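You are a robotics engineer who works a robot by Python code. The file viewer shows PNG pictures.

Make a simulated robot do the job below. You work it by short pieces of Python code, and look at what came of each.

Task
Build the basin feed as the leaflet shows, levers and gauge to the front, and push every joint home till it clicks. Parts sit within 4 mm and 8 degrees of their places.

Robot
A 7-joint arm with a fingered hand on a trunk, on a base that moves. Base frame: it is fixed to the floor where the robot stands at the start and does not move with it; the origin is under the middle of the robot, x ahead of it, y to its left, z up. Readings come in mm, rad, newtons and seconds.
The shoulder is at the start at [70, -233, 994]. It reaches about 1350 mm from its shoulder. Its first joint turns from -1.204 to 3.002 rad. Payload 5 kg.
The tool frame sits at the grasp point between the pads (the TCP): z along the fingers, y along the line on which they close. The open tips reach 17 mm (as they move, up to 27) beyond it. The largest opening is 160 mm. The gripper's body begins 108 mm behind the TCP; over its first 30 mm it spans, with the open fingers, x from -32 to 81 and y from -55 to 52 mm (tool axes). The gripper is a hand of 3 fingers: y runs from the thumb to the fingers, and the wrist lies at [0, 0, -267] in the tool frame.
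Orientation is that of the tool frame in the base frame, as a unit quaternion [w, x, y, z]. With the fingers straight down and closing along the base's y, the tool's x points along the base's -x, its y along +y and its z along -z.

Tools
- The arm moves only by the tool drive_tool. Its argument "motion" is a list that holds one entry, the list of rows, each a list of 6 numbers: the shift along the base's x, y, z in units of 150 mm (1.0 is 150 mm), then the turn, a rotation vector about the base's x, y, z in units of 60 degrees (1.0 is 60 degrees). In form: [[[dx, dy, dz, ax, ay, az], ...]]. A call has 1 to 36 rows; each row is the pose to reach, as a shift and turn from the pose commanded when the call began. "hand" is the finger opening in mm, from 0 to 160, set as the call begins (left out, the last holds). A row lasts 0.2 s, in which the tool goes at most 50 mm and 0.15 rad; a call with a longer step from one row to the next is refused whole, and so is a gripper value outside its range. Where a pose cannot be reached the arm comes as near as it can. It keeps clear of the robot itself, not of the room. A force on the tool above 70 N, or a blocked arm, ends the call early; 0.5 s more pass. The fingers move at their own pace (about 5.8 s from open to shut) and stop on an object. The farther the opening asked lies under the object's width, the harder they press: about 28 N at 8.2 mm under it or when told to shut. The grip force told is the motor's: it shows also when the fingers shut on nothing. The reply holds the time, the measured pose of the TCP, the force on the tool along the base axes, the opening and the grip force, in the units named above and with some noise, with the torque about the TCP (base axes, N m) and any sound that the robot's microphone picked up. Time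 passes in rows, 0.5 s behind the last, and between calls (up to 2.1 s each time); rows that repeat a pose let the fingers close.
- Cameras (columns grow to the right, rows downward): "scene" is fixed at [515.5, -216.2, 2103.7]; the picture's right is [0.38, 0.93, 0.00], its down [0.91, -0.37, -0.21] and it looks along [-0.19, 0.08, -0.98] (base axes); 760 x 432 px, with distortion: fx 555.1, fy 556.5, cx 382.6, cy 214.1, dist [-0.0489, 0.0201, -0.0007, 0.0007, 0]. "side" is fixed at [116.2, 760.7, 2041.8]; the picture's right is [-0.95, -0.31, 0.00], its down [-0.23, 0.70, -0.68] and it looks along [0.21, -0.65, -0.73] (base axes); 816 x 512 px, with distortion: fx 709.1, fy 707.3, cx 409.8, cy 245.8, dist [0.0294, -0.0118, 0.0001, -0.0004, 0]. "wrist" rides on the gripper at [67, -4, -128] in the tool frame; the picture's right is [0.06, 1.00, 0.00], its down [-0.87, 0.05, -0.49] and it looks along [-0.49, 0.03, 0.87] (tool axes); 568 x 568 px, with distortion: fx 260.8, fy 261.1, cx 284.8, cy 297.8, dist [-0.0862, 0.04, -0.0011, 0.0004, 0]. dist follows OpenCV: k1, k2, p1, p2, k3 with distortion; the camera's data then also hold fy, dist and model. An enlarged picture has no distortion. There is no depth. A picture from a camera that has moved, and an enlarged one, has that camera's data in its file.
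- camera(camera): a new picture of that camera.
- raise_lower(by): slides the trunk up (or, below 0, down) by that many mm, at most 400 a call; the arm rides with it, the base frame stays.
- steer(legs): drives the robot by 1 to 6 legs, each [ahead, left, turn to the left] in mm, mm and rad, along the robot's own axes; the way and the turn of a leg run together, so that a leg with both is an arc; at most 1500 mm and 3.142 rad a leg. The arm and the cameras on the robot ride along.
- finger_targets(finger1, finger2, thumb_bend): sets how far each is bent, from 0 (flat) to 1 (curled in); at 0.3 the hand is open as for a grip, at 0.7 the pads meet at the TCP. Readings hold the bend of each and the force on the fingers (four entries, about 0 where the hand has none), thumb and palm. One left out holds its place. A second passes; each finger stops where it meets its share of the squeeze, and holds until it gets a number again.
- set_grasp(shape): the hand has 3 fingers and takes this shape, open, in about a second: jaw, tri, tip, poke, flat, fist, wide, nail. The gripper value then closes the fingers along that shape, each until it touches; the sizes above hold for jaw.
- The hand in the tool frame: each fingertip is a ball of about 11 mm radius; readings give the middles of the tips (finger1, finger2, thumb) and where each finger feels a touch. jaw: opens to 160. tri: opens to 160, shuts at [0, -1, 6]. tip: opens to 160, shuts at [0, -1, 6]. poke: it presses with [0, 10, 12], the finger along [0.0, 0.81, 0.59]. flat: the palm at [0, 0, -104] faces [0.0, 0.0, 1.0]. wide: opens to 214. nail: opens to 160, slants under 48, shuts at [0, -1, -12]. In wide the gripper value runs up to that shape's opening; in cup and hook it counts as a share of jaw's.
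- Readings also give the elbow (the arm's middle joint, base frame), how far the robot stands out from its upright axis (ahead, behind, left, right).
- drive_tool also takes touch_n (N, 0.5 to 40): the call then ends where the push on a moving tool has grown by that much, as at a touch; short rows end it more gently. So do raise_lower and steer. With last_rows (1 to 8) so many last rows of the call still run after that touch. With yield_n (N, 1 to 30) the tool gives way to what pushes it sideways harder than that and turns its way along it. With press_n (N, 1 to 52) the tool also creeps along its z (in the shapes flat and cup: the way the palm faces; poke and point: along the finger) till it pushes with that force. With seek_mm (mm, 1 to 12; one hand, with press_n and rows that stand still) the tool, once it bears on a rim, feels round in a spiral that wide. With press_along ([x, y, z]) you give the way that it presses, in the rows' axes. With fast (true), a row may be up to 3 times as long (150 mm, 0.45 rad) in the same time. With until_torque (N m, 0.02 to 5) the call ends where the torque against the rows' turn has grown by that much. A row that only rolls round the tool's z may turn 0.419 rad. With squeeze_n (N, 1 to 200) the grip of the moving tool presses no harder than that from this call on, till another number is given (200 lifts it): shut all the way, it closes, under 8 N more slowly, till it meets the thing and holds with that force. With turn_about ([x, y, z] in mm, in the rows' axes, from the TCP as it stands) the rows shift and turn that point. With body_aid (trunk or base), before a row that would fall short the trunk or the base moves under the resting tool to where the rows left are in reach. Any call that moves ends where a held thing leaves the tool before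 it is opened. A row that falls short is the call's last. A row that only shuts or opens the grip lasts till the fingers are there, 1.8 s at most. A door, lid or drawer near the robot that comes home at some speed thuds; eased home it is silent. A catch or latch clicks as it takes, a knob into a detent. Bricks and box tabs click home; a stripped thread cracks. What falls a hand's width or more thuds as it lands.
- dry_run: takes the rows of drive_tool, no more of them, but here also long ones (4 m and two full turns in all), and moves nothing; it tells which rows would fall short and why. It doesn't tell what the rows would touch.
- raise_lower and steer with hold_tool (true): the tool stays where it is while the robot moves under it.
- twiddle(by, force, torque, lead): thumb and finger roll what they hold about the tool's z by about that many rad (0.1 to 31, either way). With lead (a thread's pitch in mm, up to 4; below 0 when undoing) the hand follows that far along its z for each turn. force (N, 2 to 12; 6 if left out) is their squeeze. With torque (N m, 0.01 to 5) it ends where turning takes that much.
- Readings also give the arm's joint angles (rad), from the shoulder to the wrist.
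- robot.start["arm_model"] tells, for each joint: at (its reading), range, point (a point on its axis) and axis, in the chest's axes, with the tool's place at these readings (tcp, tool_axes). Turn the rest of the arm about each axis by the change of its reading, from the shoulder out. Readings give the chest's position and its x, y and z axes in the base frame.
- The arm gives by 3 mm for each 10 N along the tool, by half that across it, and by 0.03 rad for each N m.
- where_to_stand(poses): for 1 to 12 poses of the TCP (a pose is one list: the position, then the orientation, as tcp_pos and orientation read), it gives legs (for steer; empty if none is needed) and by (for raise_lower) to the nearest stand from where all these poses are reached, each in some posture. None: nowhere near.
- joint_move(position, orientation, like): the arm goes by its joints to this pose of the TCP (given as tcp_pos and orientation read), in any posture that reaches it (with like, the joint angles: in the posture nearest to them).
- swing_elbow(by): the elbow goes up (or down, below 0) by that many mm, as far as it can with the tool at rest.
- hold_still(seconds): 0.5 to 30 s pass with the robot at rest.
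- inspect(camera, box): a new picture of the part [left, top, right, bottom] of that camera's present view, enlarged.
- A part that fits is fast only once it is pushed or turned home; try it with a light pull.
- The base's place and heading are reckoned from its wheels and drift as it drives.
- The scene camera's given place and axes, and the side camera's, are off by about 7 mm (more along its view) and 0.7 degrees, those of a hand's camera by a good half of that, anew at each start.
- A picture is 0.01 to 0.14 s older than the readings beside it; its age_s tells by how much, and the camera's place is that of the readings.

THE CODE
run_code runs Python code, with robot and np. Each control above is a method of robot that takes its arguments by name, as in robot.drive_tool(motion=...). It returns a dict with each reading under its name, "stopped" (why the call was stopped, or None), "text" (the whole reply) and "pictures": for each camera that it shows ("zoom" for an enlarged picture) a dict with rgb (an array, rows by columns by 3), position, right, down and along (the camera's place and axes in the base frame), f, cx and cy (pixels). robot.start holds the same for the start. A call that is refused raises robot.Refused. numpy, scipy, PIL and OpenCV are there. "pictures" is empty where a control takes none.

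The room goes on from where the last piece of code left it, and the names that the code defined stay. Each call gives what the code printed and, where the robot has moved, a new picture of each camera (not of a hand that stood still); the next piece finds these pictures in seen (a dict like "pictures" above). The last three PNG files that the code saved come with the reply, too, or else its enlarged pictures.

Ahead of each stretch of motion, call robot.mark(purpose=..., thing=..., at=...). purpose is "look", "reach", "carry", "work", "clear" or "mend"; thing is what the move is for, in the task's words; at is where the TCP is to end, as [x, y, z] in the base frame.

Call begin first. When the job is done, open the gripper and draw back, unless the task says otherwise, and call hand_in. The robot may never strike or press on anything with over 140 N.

Request:
begin()

```text
The code runs in /workdir/runs/start0.
time: 0.0
tcp_pos: [560.1, -781.6, 1134.4]
orientation: [0.0, -0.001, 1.0, 0.0]
ft_force: [0.3, 0.6, 0.1]
torque: [0.02, -0.01, 0.02]
width: 159.8
grip_force: 0.1
shape: jaw
bend: [0.3, 0.3, 0.3]
finger forces: [0.1, 0.1, 0.1, 0.1, 0.0, 0.0]
fingertips: [[14.9, 90.8, 6.7], [-14.5, 90.1, 6.6], [0.0, -91.6, 5.3]]
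joint angles: [-0.141, 2.553, -0.206, 1.337, -1.463, 1.03, -0.208]
elbow: [170.9, -551.2, 1450.1]
trunk travel left (down, up): [-384.0, 556.0]
robot x, y, heading: [3.6, -2.7, -0.002]
stands out: [634.0, 280.0, 280.0, 888.0]
chest position: [3.4, -5.7, 992.4]
chest axes: [[1.0, 0.0, -0.0026], [0.0, 1.0, 0.0055], [0.0026, -0.0055, 1.0]]
at 0 s; pictures: scene, wrist, side
```

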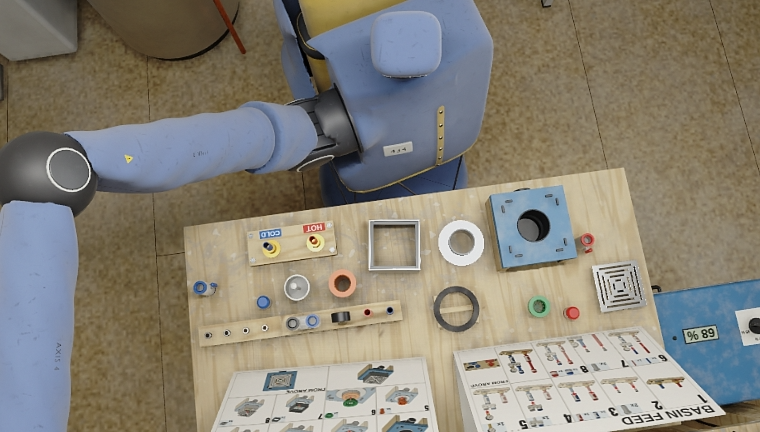

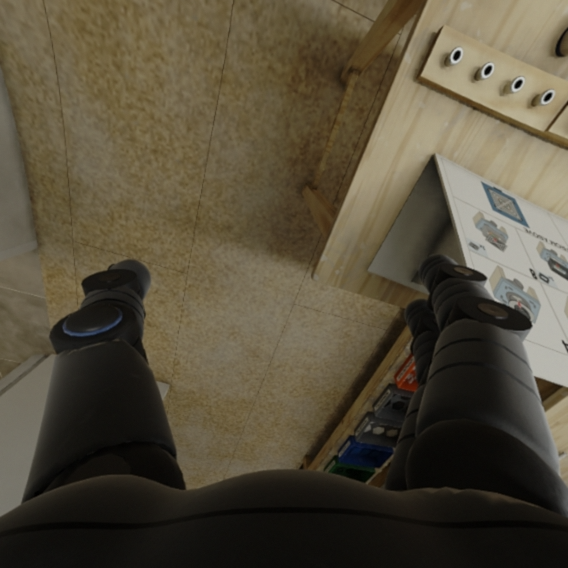

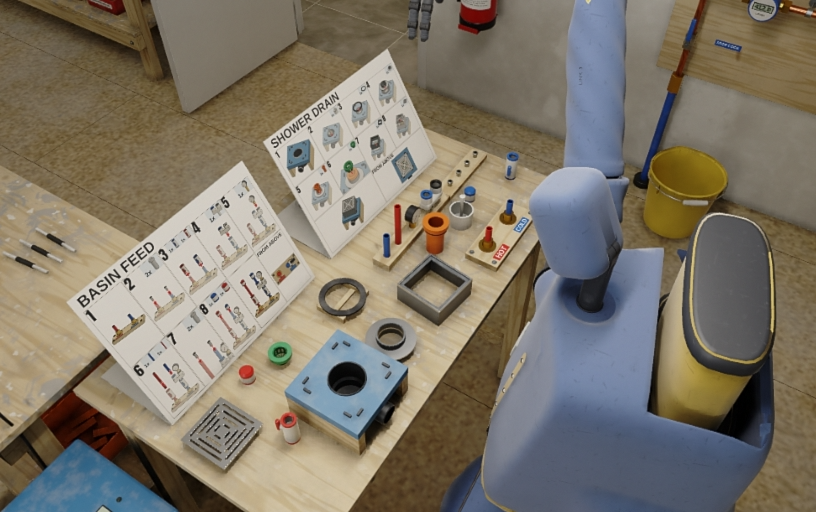

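```python
from PIL import Image
import cv2
def zoom(cam, box, name=None):
    r = robot.inspect(camera=cam, box=box)
    p = r['pictures']['zoom']
    if name: Image.fromarray(p['rgb']).save(name)
    return p
p=zoom('side',[60,150,320,430],'a.png')
print(p['rgb'].shape, {k:v for k,v in p.items() if k!='rgb'})
p=zoom('scene',[450,315,730,432],'b.png')
print(p['rgb'].shape, {k:v for k,v in p.items() if k!='rgb'})
print(robot.start.keys())
print(robot.start['arm_model'])
```

```text
(510, 816, 3) {'position': array([ 116.2,  760.7, 2041.8]), 'right': array([-0.9503, -0.3115,  0.    ]), 'down': array([-0.2287,  0.6978, -0.6788]), 'along': array([ 0.2114, -0.645 , -0.7344]), 'f': 1290.9, 'cx': 781.7, 'cy': 174.6, 'age_s': 0.044}
(434, 760, 3) {'position': array([ 515.5, -216.2, 2103.7]), 'right': array([0.3794, 0.9252, 0.    ]), 'down': array([ 0.9052, -0.3712, -0.207 ]), 'along': array([-0.1915,  0.0785, -0.9783]), 'f': 1469.9, 'cx': -179.0, 'cy': -165.0, 'age_s': 0.026}
dict_keys(['stopped', 'text', 'time', 'tcp_pos', 'orientation', 'ft_force', 'torque', 'width', 'grip_force', 'shape', 'bend', 'finger forces', 'fingertips', 'joint angles', 'elbow', 'trunk travel left (down, up)', 'robot x, y, heading', 'stands out', 'chest position', 'chest axes', 'pictures', 'arm_model'])
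{'at': [-0.14155, 2.55324, -0.20665, 1.3364, -1.46276, 1.02957, -0.20682], 'range': [[-1.15192, 2.96706], [-0.40143, 2.56563], [-2.56563, 2.56563], [0.03491, 2.51327], [-1.46608, 1.46608], [-2.00713, 2.00713], [-3.00197, 3.00197]], 'point': [[67.4, -139.8, 1.5], [67.4, -227.7, 2.0], [86.8, -320.5, 141.3], [168.0, -543.4, 457.0], [568.6, -687.2, 468.9], [552.3, -766.8, 421.1], [552.5, -767.3, 366.1]], 'axis': [[0.0, -1.0, 0.0055], [-0.9904, 0.0008, 0.1384], [0.1152, -0.5504, 0.8269], [0.2784, 0.817, 0.5051], [-0.1094, -0.4954, 0.8617], [0.9787, -0.2054, 0.0061], [0.0041, -0.0102, -0.9999]], 'slides': [False, False, False, False, False, False, False], 'tcp': [553.4, -769.5, 154.4], 'tool_axes': [[-1.0, 0.0, -0.0041], [0.0001, 0.9999, -0.0102], [0.0041, -0.0102, -0.9999]]}
at 0 s; pictures: a.png, b.png
```

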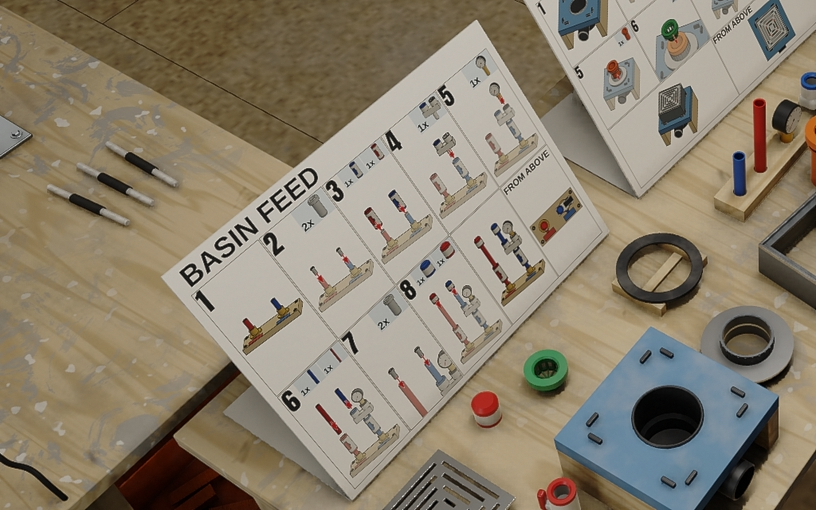

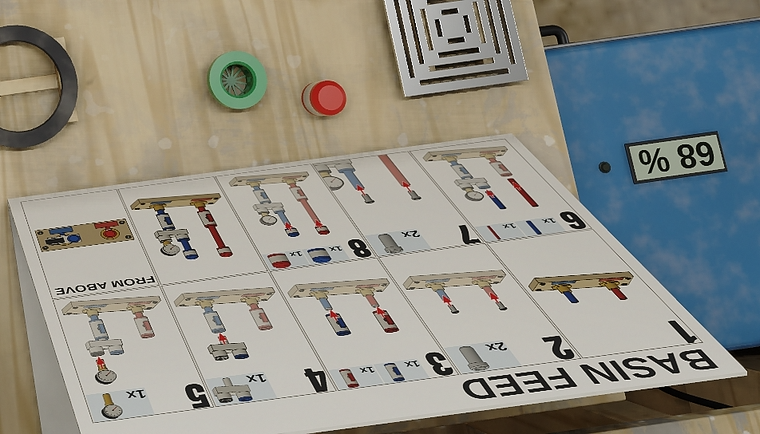

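```python
def proj(p, X):
    X=np.atleast_2d(np.array(X,float)); d=X-p['position']
    z=d@p['along']; x=d@p['right']/z; y=d@p['down']/z
    if 'dist' in p and p['dist'] is not None:
        k1,k2,p1,p2,k3=p['dist']; r2=x*x+y*y; rad=1+k1*r2+k2*r2*r2+k3*r2**3
        x,y=x*rad+2*p1*x*y+p2*(r2+2*x*x), y*rad+p1*(r2+2*y*y)+2*p2*x*y
    return np.stack([p['f']*x+p['cx'], p.get('fy',p['f'])*y+p['cy']],1)
def ray(p,uv):
    uv=np.array(uv,float)
    if 'dist' in p and p['dist'] is not None:
        K=np.array([[p['f'],0,p['cx']],[0,p.get('fy',p['f']),p['cy']],[0,0,1]])
        x,y=cv2.undistortPointsIter(uv.reshape(1,1,2),K,np.array(p['dist'],float),None,None,(3,100,1e-9)).ravel()
    else:
        x=(uv[0]-p['cx'])/p['f']; y=(uv[1]-p['cy'])/p['f']
    d=p['along']+x*p['right']+y*p['down']
    return np.array(p['position'],float), d/np.linalg.norm(d)
def onz(p,uv,z):
    o,d=ray(p,uv); return o+d*(z-o[2])/d[2]
def tri(*obs):
    A=np.zeros((3,3)); b=np.zeros(3); R=[]
    for p,uv in obs:
        o,d=ray(p,uv); M=np.eye(3)-np.outer(d,d); A+=M; b+=M@o; R.append((o,M))
    X=np.linalg.solve(A,b)
    return X,[round(float(np.linalg.norm(M@(X-o))),1) for o,M in R]
S0=robot.start['pictures']
print({k:v for k,v in S0['side'].items() if k!='rgb'})
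print({k:v for k,v in S0['wrist'].items() if k!='rgb'})
pa=zoom('side',[60,150,320,430])
# leaflet corners in pa : TL, TR, BR, BL
cs=[(162,275),(477,20),(609,233),(352,500)]
rays=[ray(pa,c)[1] for c in cs]
norm=np.array([[ (c[0]-pa['cx'])/pa['f'], (c[1]-pa['cy'])/pa['f']] for c in cs],np.float32)
W,H=2400,1600
Hm=cv2.getPerspectiveTransform(np.array([[0,0],[W,0],[W,H],[0,H]],np.float32),norm)
out=np.zeros((H,W,3),np.uint8)
for x0 in range(50,320,110):
    for y0 in range(150,430,70):
        q=zoom('side',[x0,y0,x0+128,y0+80])
        K=np.array([[q['f'],0,q['cx']],[0,q['f'],q['cy']],[0,0,1]])
        w=cv2.warpPerspective(q['rgb'],K@Hm,(W,H),flags=cv2.INTER_CUBIC|cv2.WARP_INVERSE_MAP)
        m=cv2.warpPerspective(np.ones(q['rgb'].shape[:2],np.uint8),K@Hm,(W,H),flags=cv2.INTER_NEAREST|cv2.WARP_INVERSE_MAP)
        m=cv2.erode(m,np.ones((9,9),np.uint8))>0
        out[m]=w[m]
leaf=out
Image.fromarray(out).resize((1500,1000)).save('a.png')
Image.fromarray(out[180:900,:1400]).save('b.png')
Image.fromarray(out[180:900,1000:]).save('c.png')
```

```text
{'position': array([ 116.2,  760.7, 2041.8]), 'right': array([-0.9503, -0.3115,  0.    ]), 'down': array([-0.2287,  0.6978, -0.6788]), 'along': array([ 0.2114, -0.645 , -0.7344]), 'f': 709.1, 'cx': 409.8, 'cy': 245.8, 'fy': 707.3, 'dist': array([ 0.0294, -0.0118,  0.0001, -0.0004,  0.    ]), 'model': 'radial', 'age_s': 0.044}
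{'position': array([ 492.6, -787.6, 1264.4]), 'right': array([-0.0643,  0.998 ,  0.0015]), 'down': array([0.8693, 0.0553, 0.4912]), 'along': array([ 0.4901,  0.0328, -0.871 ]), 'f': 260.8, 'cx': 284.8, 'cy': 297.8, 'fy': 261.1, 'dist': array([-0.0862,  0.04  , -0.0011,  0.0004,  0.    ]), 'model': 'radial', 'age_s': 0.047}
at 0 s; pictures: a.png, b.png, c.png
```

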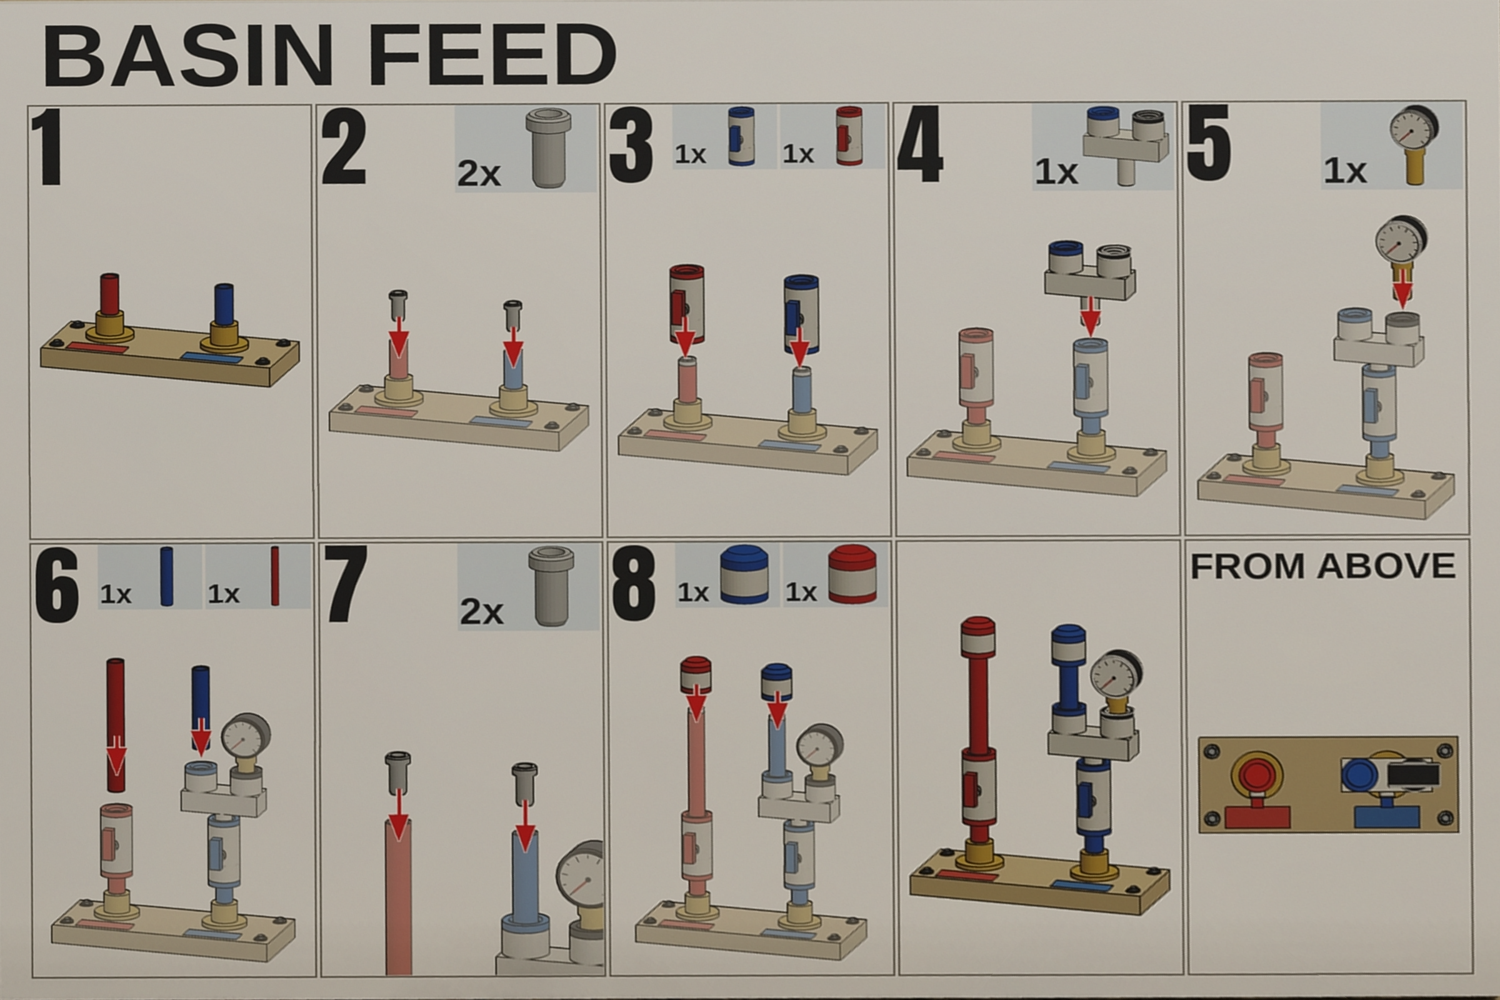

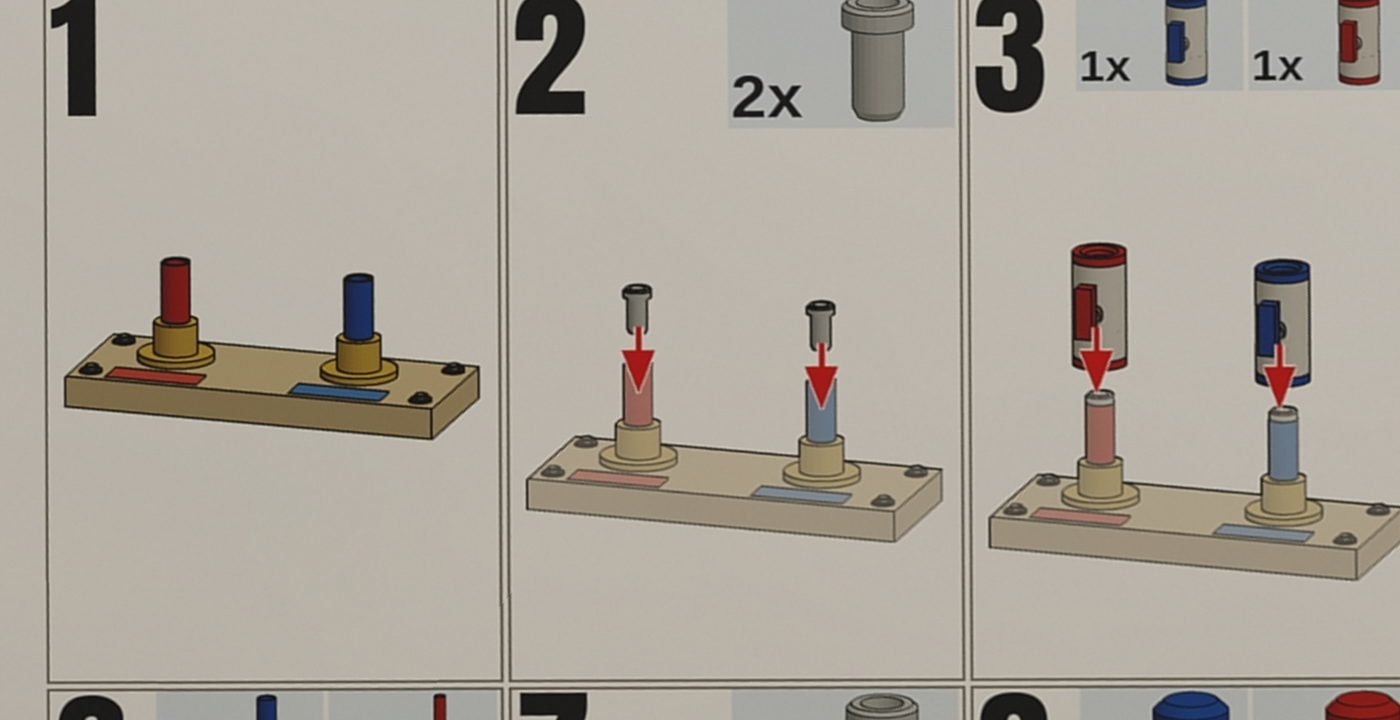

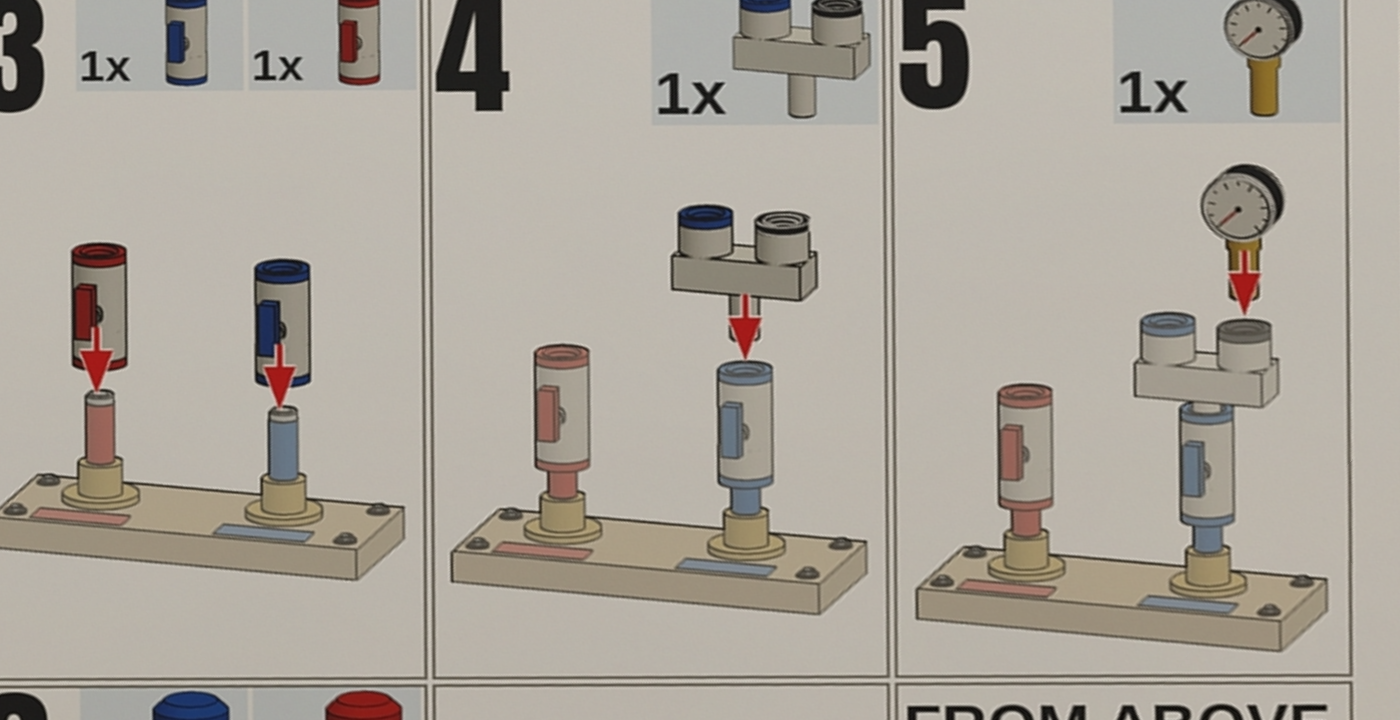

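```python
Image.fromarray(leaf[850:,1400:]).save('a.png')
p1=zoom('scene',[180,200,420,360],'b.png')
p2=zoom('side',[360,135,560,285],'c.png')
```

```text
at 0 s; pictures: a.png, b.png, c.png
```

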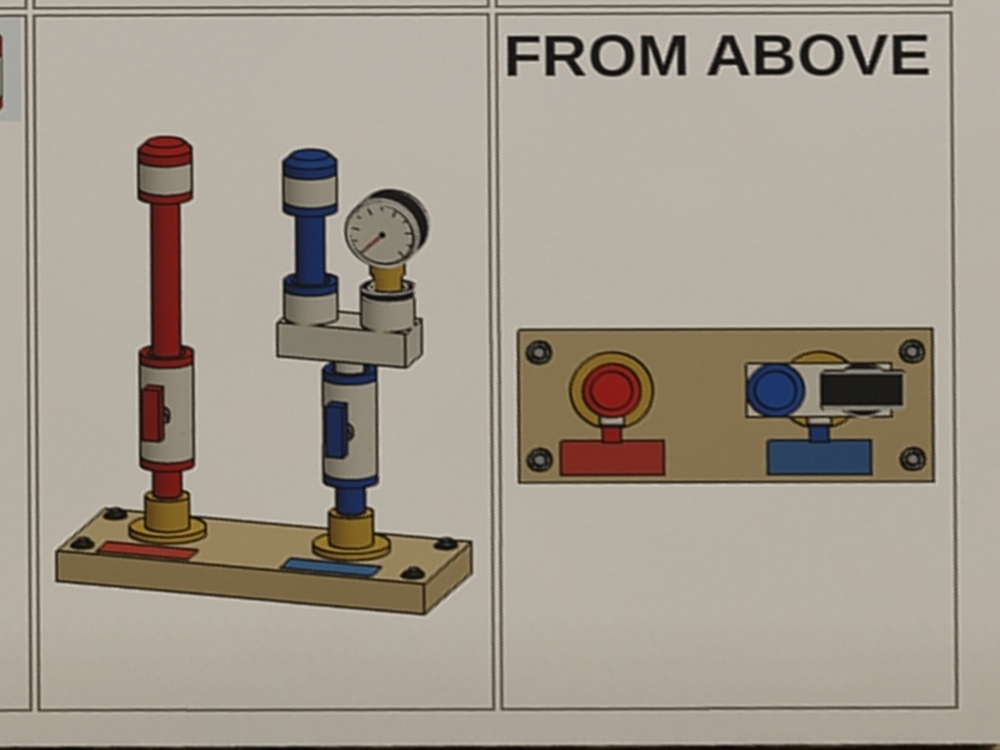

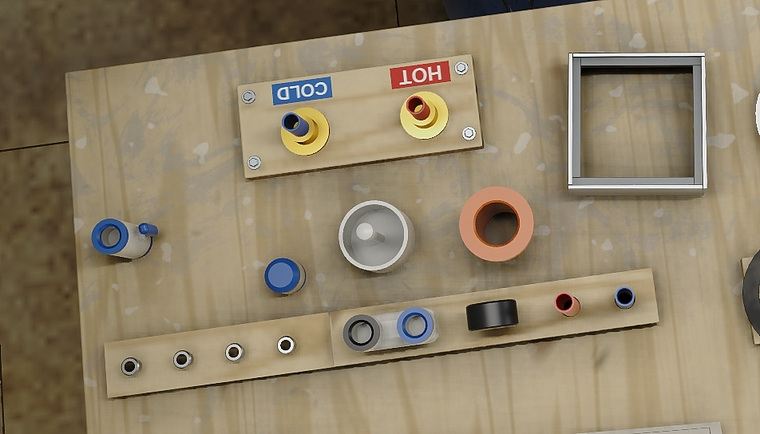

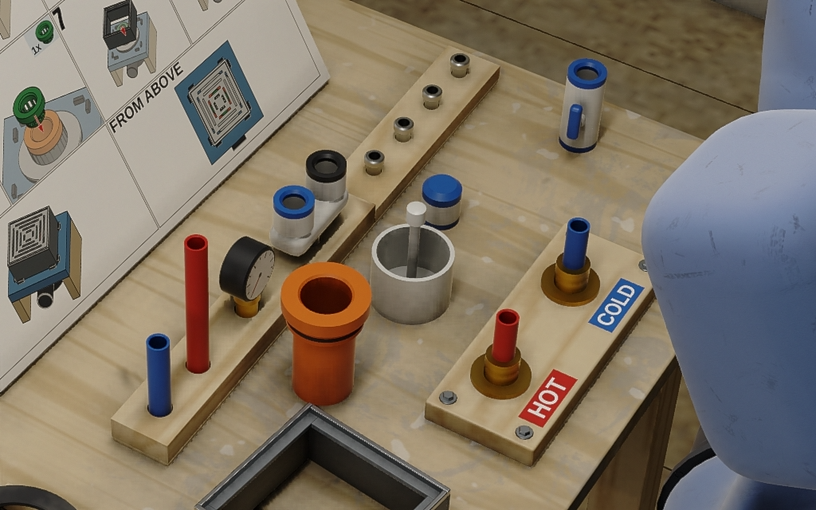

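```python
from PIL import ImageDraw
def z6(cam,c):
    w,h=(760/6,432/6) if cam=='scene' else ((816/6,512/6) if cam=='side' else (568/6,568/6))
    return zoom(cam,[int(round(c[0]-w/2)),int(round(c[1]-h/2)),int(round(c[0]+w/2)),int(round(c[1]+h/2))])
def show(p,name,s=2,pts=None,box=None):
    im=p['rgb']; x0=y0=0
    if box is not None:
        x0,y0,x1,y1=[int(v) for v in box]; x0=max(x0,0);y0=max(y0,0); im=im[y0:y1,x0:x1]
    I=Image.fromarray(im).resize((int(im.shape[1]*s),int(im.shape[0]*s)),Image.BICUBIC)
    d=ImageDraw.Draw(I)
    if pts is not None:
        for u,v in pts:
            u=(u-x0+.5)*s-.5; v=(v-y0+.5)*s-.5
            d.ellipse([u-1,v-1,u+1,v+1],fill=(0,255,0))
    if name: I.save(name)
    return I
A1=z6('scene',(292,245)); B1=z6('side',(495,230))
show(A1,'a.png'); show(B1,'b.png')
print(A1['f'],B1['f'],A1['rgb'].shape,B1['rgb'].shape)
```

```text
3327.5 4194.0 (434, 760, 3) (510, 816, 3)
at 0 s; pictures: a.png, b.png
```

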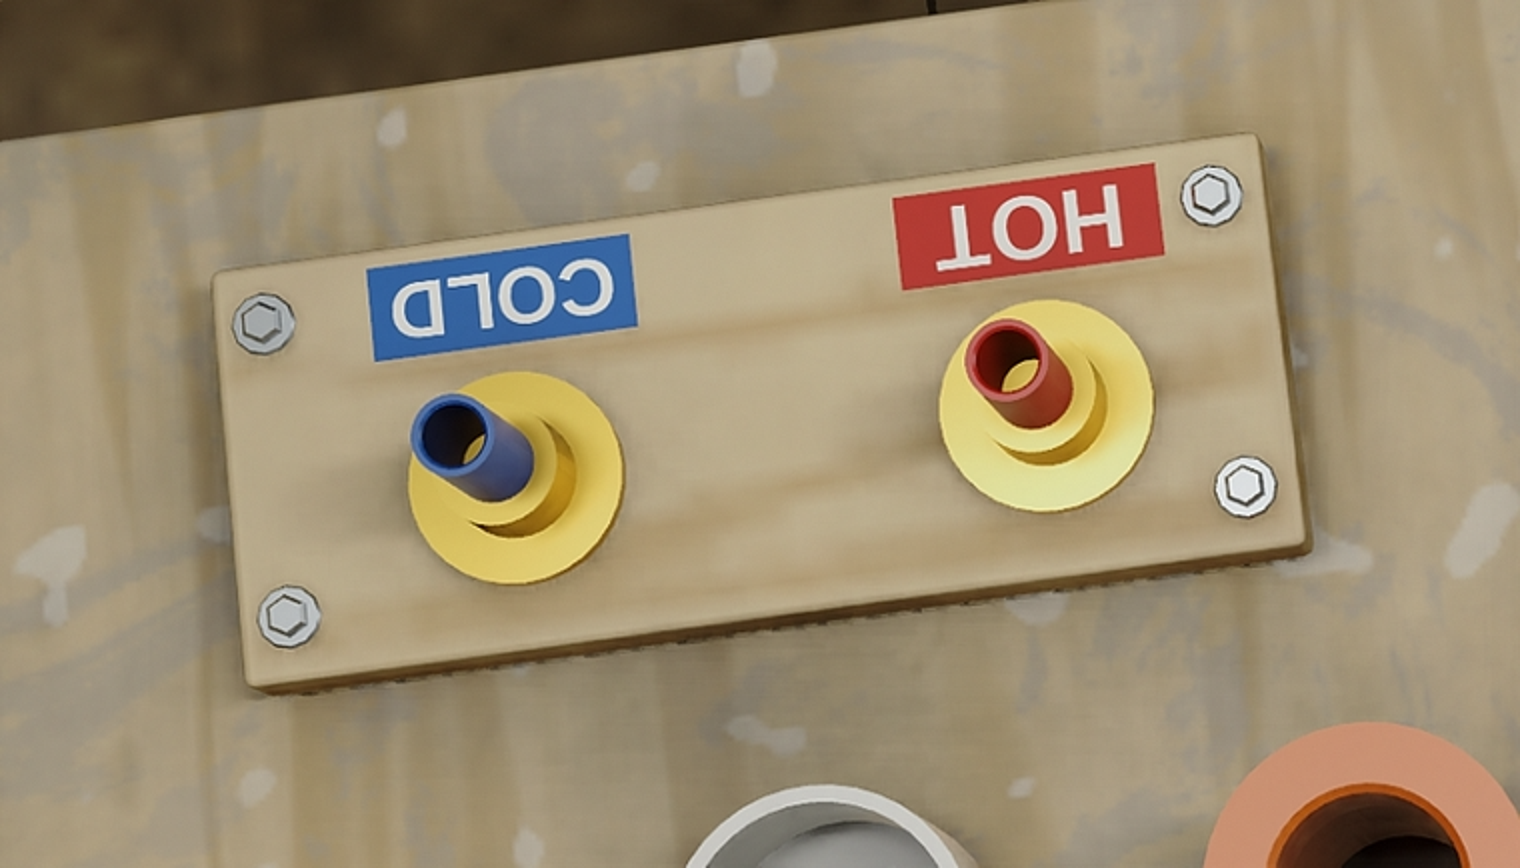

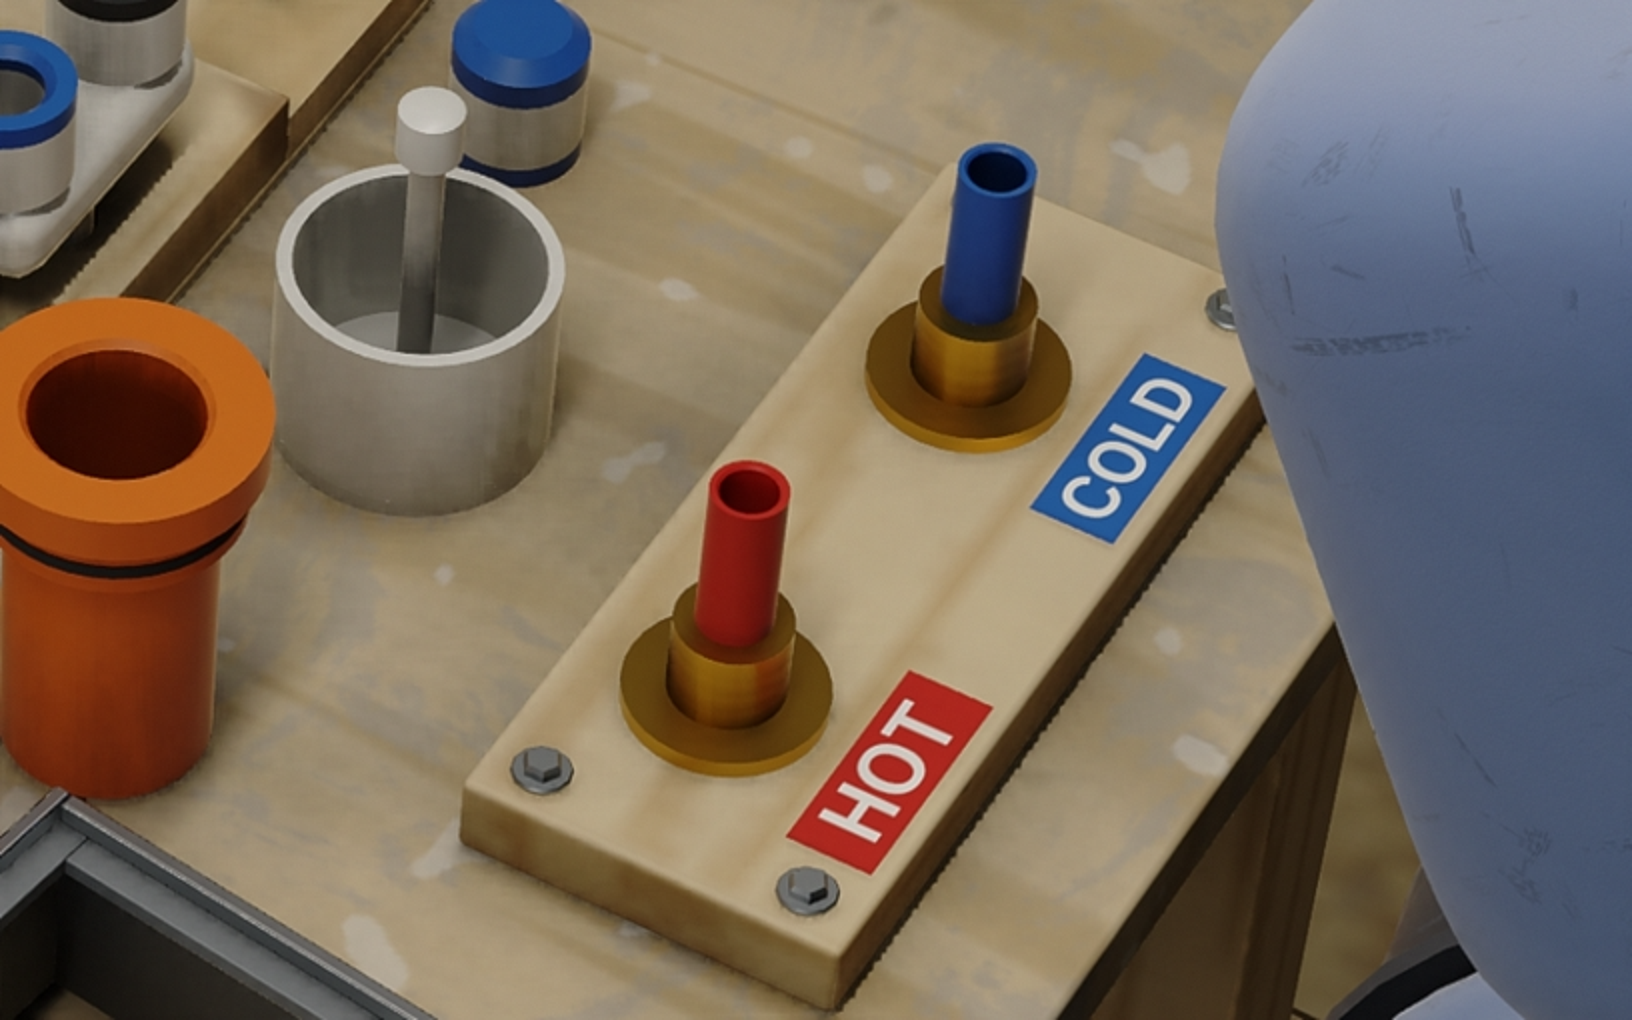

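```python
def h(u,v,s=2,x0=0,y0=0): return ((u+.5)/s-.5+x0,(v+.5)/s-.5+y0)
OBS={}
def ob(n,*o): OBS.setdefault(n,[]).extend(o)
ob('hot',(A1,h(1006,360)),(B1,h(749,489.5)))
ob('cold',(A1,h(452.5,434)),(B1,h(997,169.5)))
ob('hotfl',(A1,h(1046,405)),(B1,h(726,685)))
ob('coldfl',(A1,h(515.5,477)),(B1,h(968.5,367)))
ob('hl1',(A1,h(892,198)),(B1,h(993,707)))
ob('hl2',(A1,h(1155,163)),(B1,h(871,875)))
ob('hl3',(A1,h(1165,254)),(B1,h(786,837)))
ob('hl4',(A1,h(902,290)),(B1,h(910,670)))
ob('cl1',(A1,h(366,269)),(B1,h(1227,387)))
ob('cl2',(A1,h(629,234)),(B1,h(1113,544)))
ob('cl3',(A1,h(638,326)),(B1,h(1030,507)))
ob('cl4',(A1,h(375,362)),(B1,h(1144,352)))
for n in OBS: 
    X,e=tri(*OBS[n]); print(n,X.round(1),e)
A2=z6('scene',(240,310)); B2=z6('side',(470,180))
show(A2,'a.png'); show(B2,'b.png')
```

```text
hot [ 284.  -281.   968.3] [2.5, 2.5]
cold [ 260.  -373.8  969.9] [2.7, 2.7]
hotfl [ 284.  -280.2  917.8] [2.7, 2.7]
coldfl [ 260.1 -373.1  919. ] [2.8, 2.8]
hl1 [ 237.  -292.8  914.7] [2.9, 2.9]
hl2 [ 248.9 -246.2  914.2] [3.0, 3.0]
hl3 [ 265.4 -250.6  914.1] [2.8, 2.8]
hl4 [ 253.5 -297.1  914.7] [2.9, 2.9]
cl1 [ 213.1 -385.7  916.1] [3.2, 3.2]
cl2 [ 225.  -339.4  915.3] [3.1, 3.1]
cl3 [ 241.6 -343.7  915.7] [3.1, 3.1]
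cl4 [ 229.9 -389.9  916.3] [3.1, 3.1]
at 0 s; pictures: a.png, b.png
```

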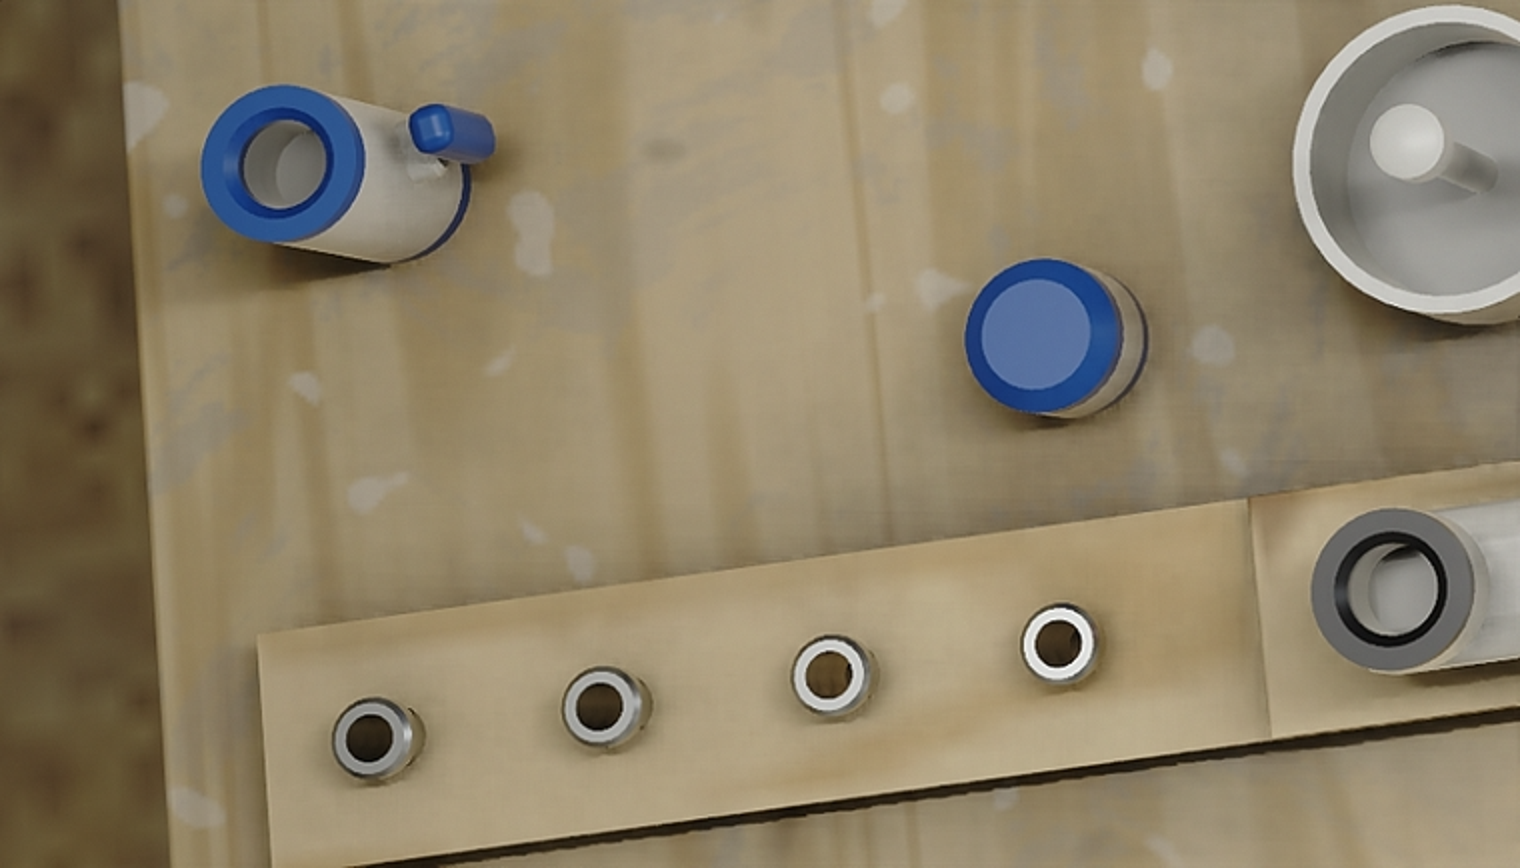

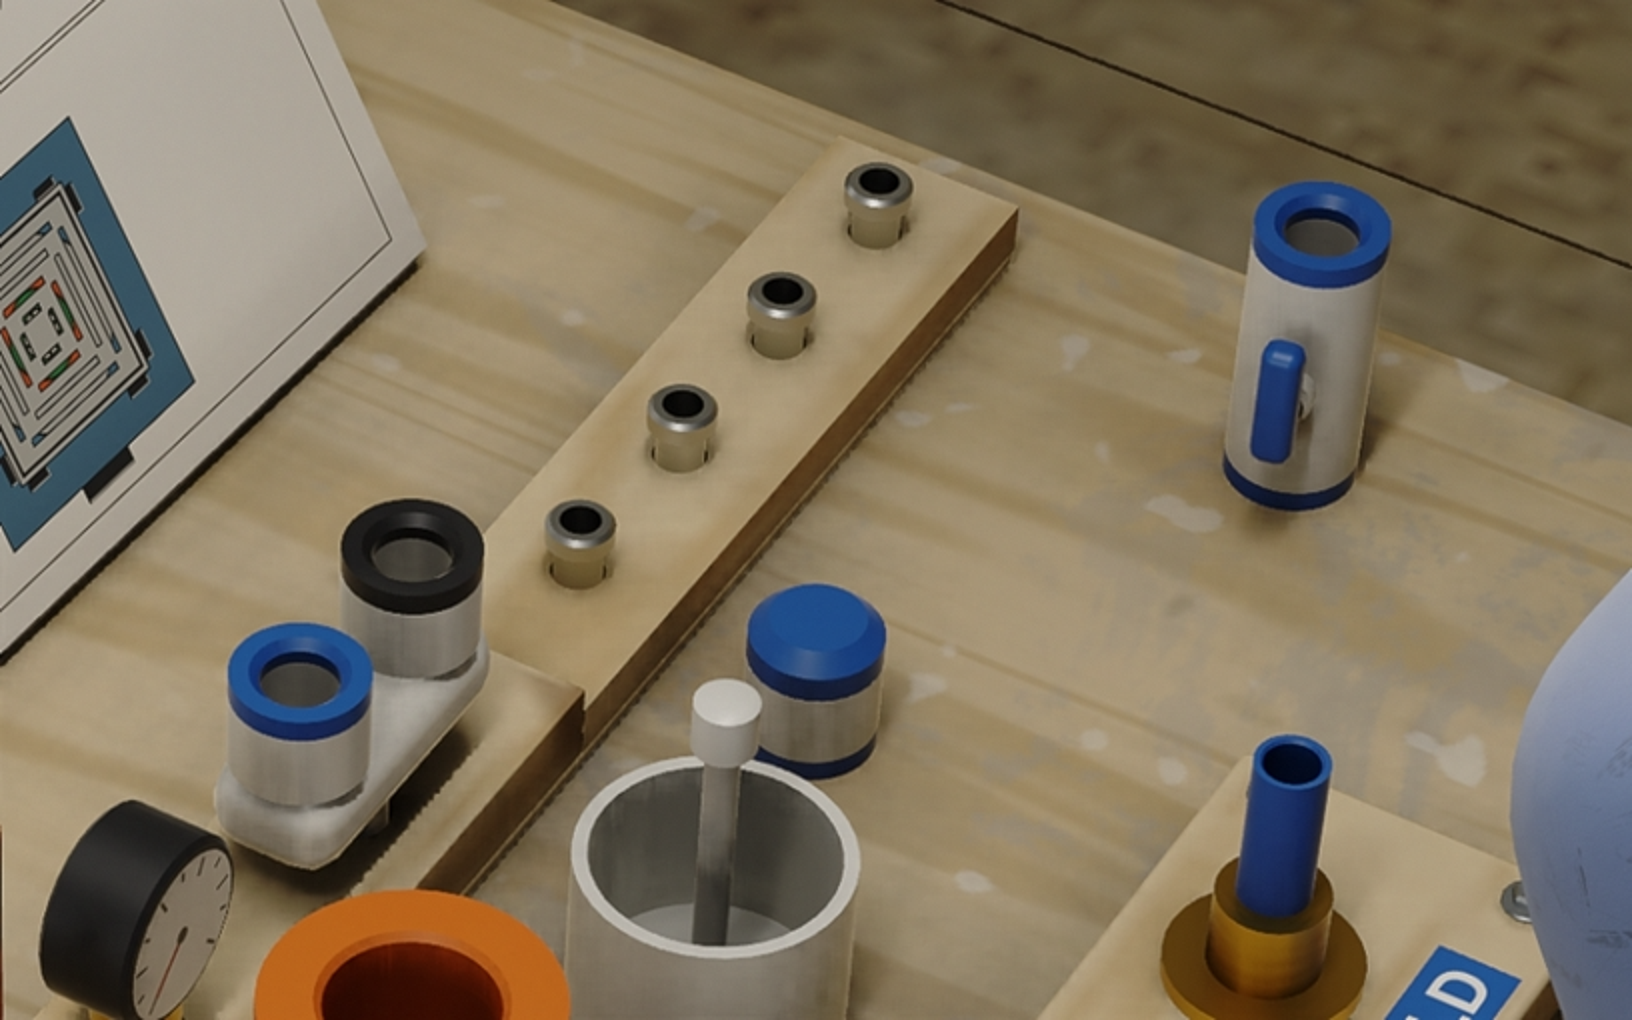

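```python
A3=z6('scene',(342,305)); B3=z6('side',(420,225))
show(A3,'a.png'); show(B3,'b.png')
```

```text
at 0 s; pictures: a.png, b.png
```

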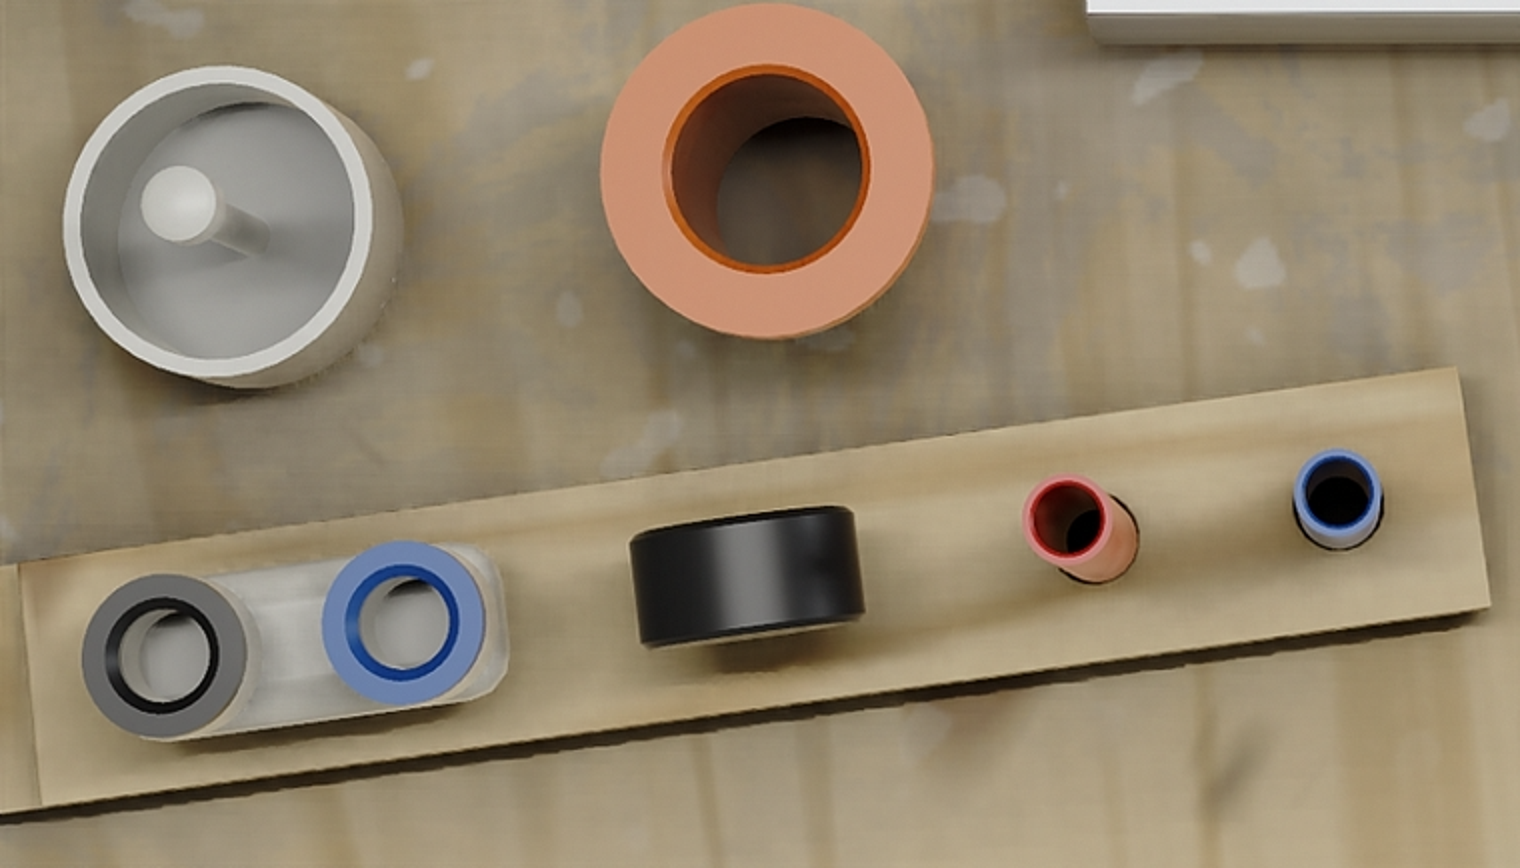

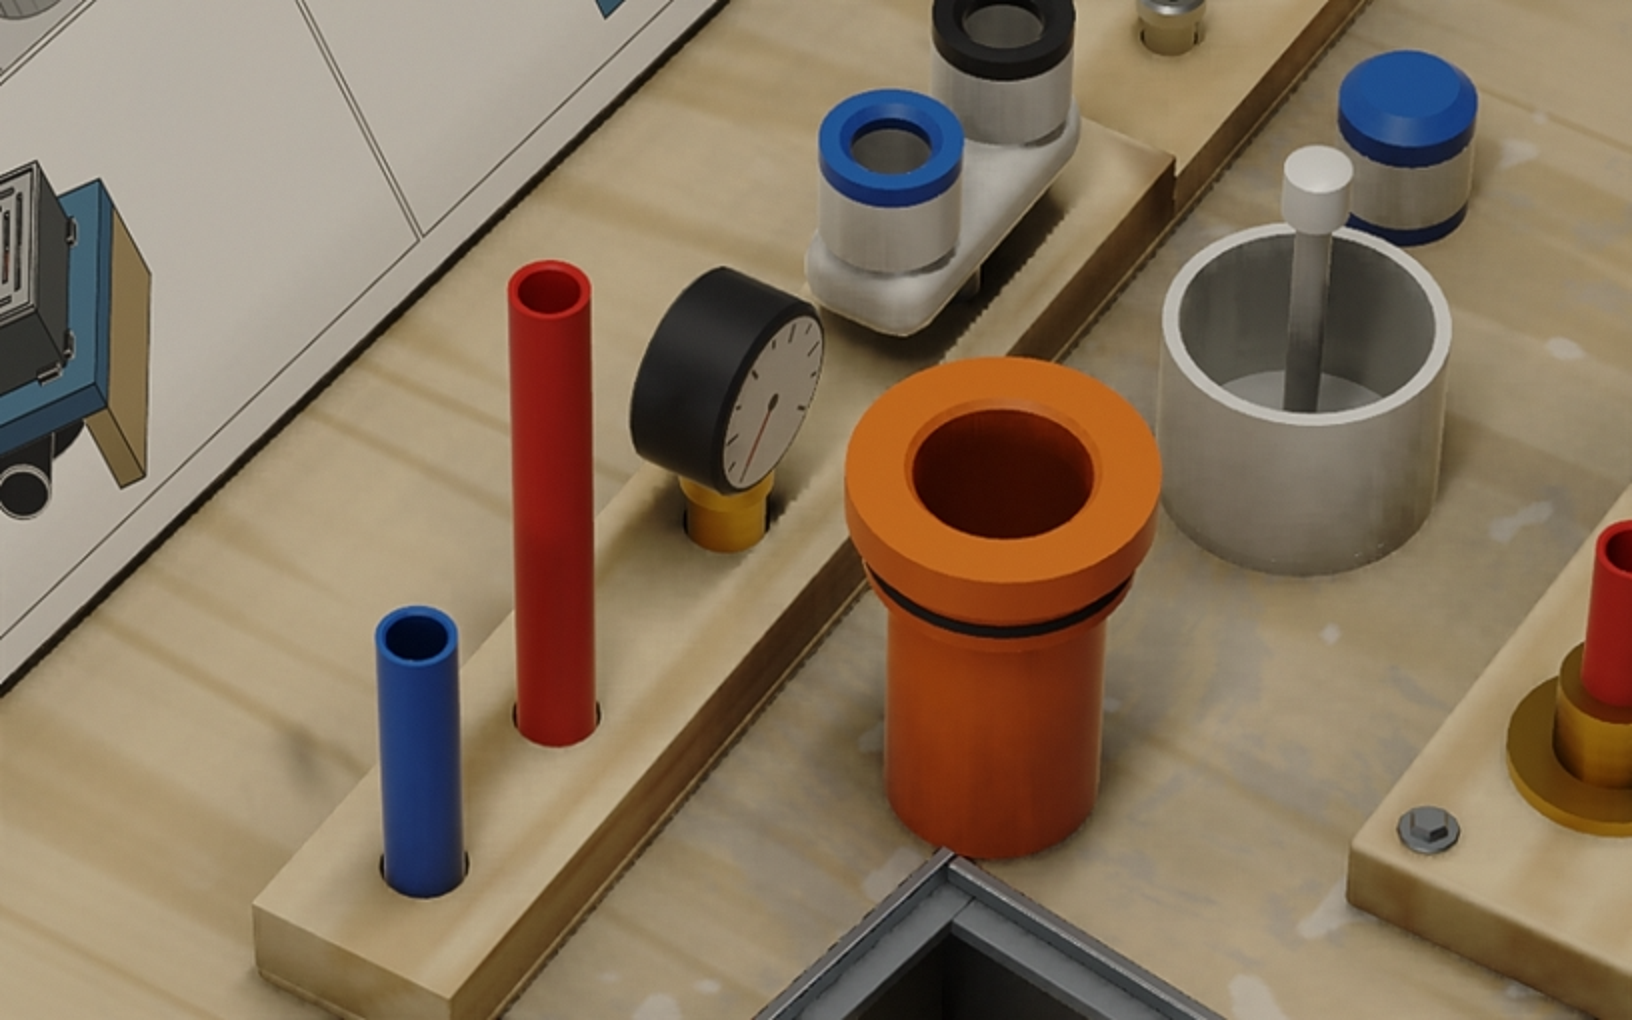

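```python
A4=z6('scene',(585,245)); A5=z6('scene',(585,300)); B4=z6('side',(265,402))
show(A4,'a.png'); show(A5,'b.png'); show(B4,'c.png')
```

```text
at 0 s; pictures: a.png, b.png, c.png
```

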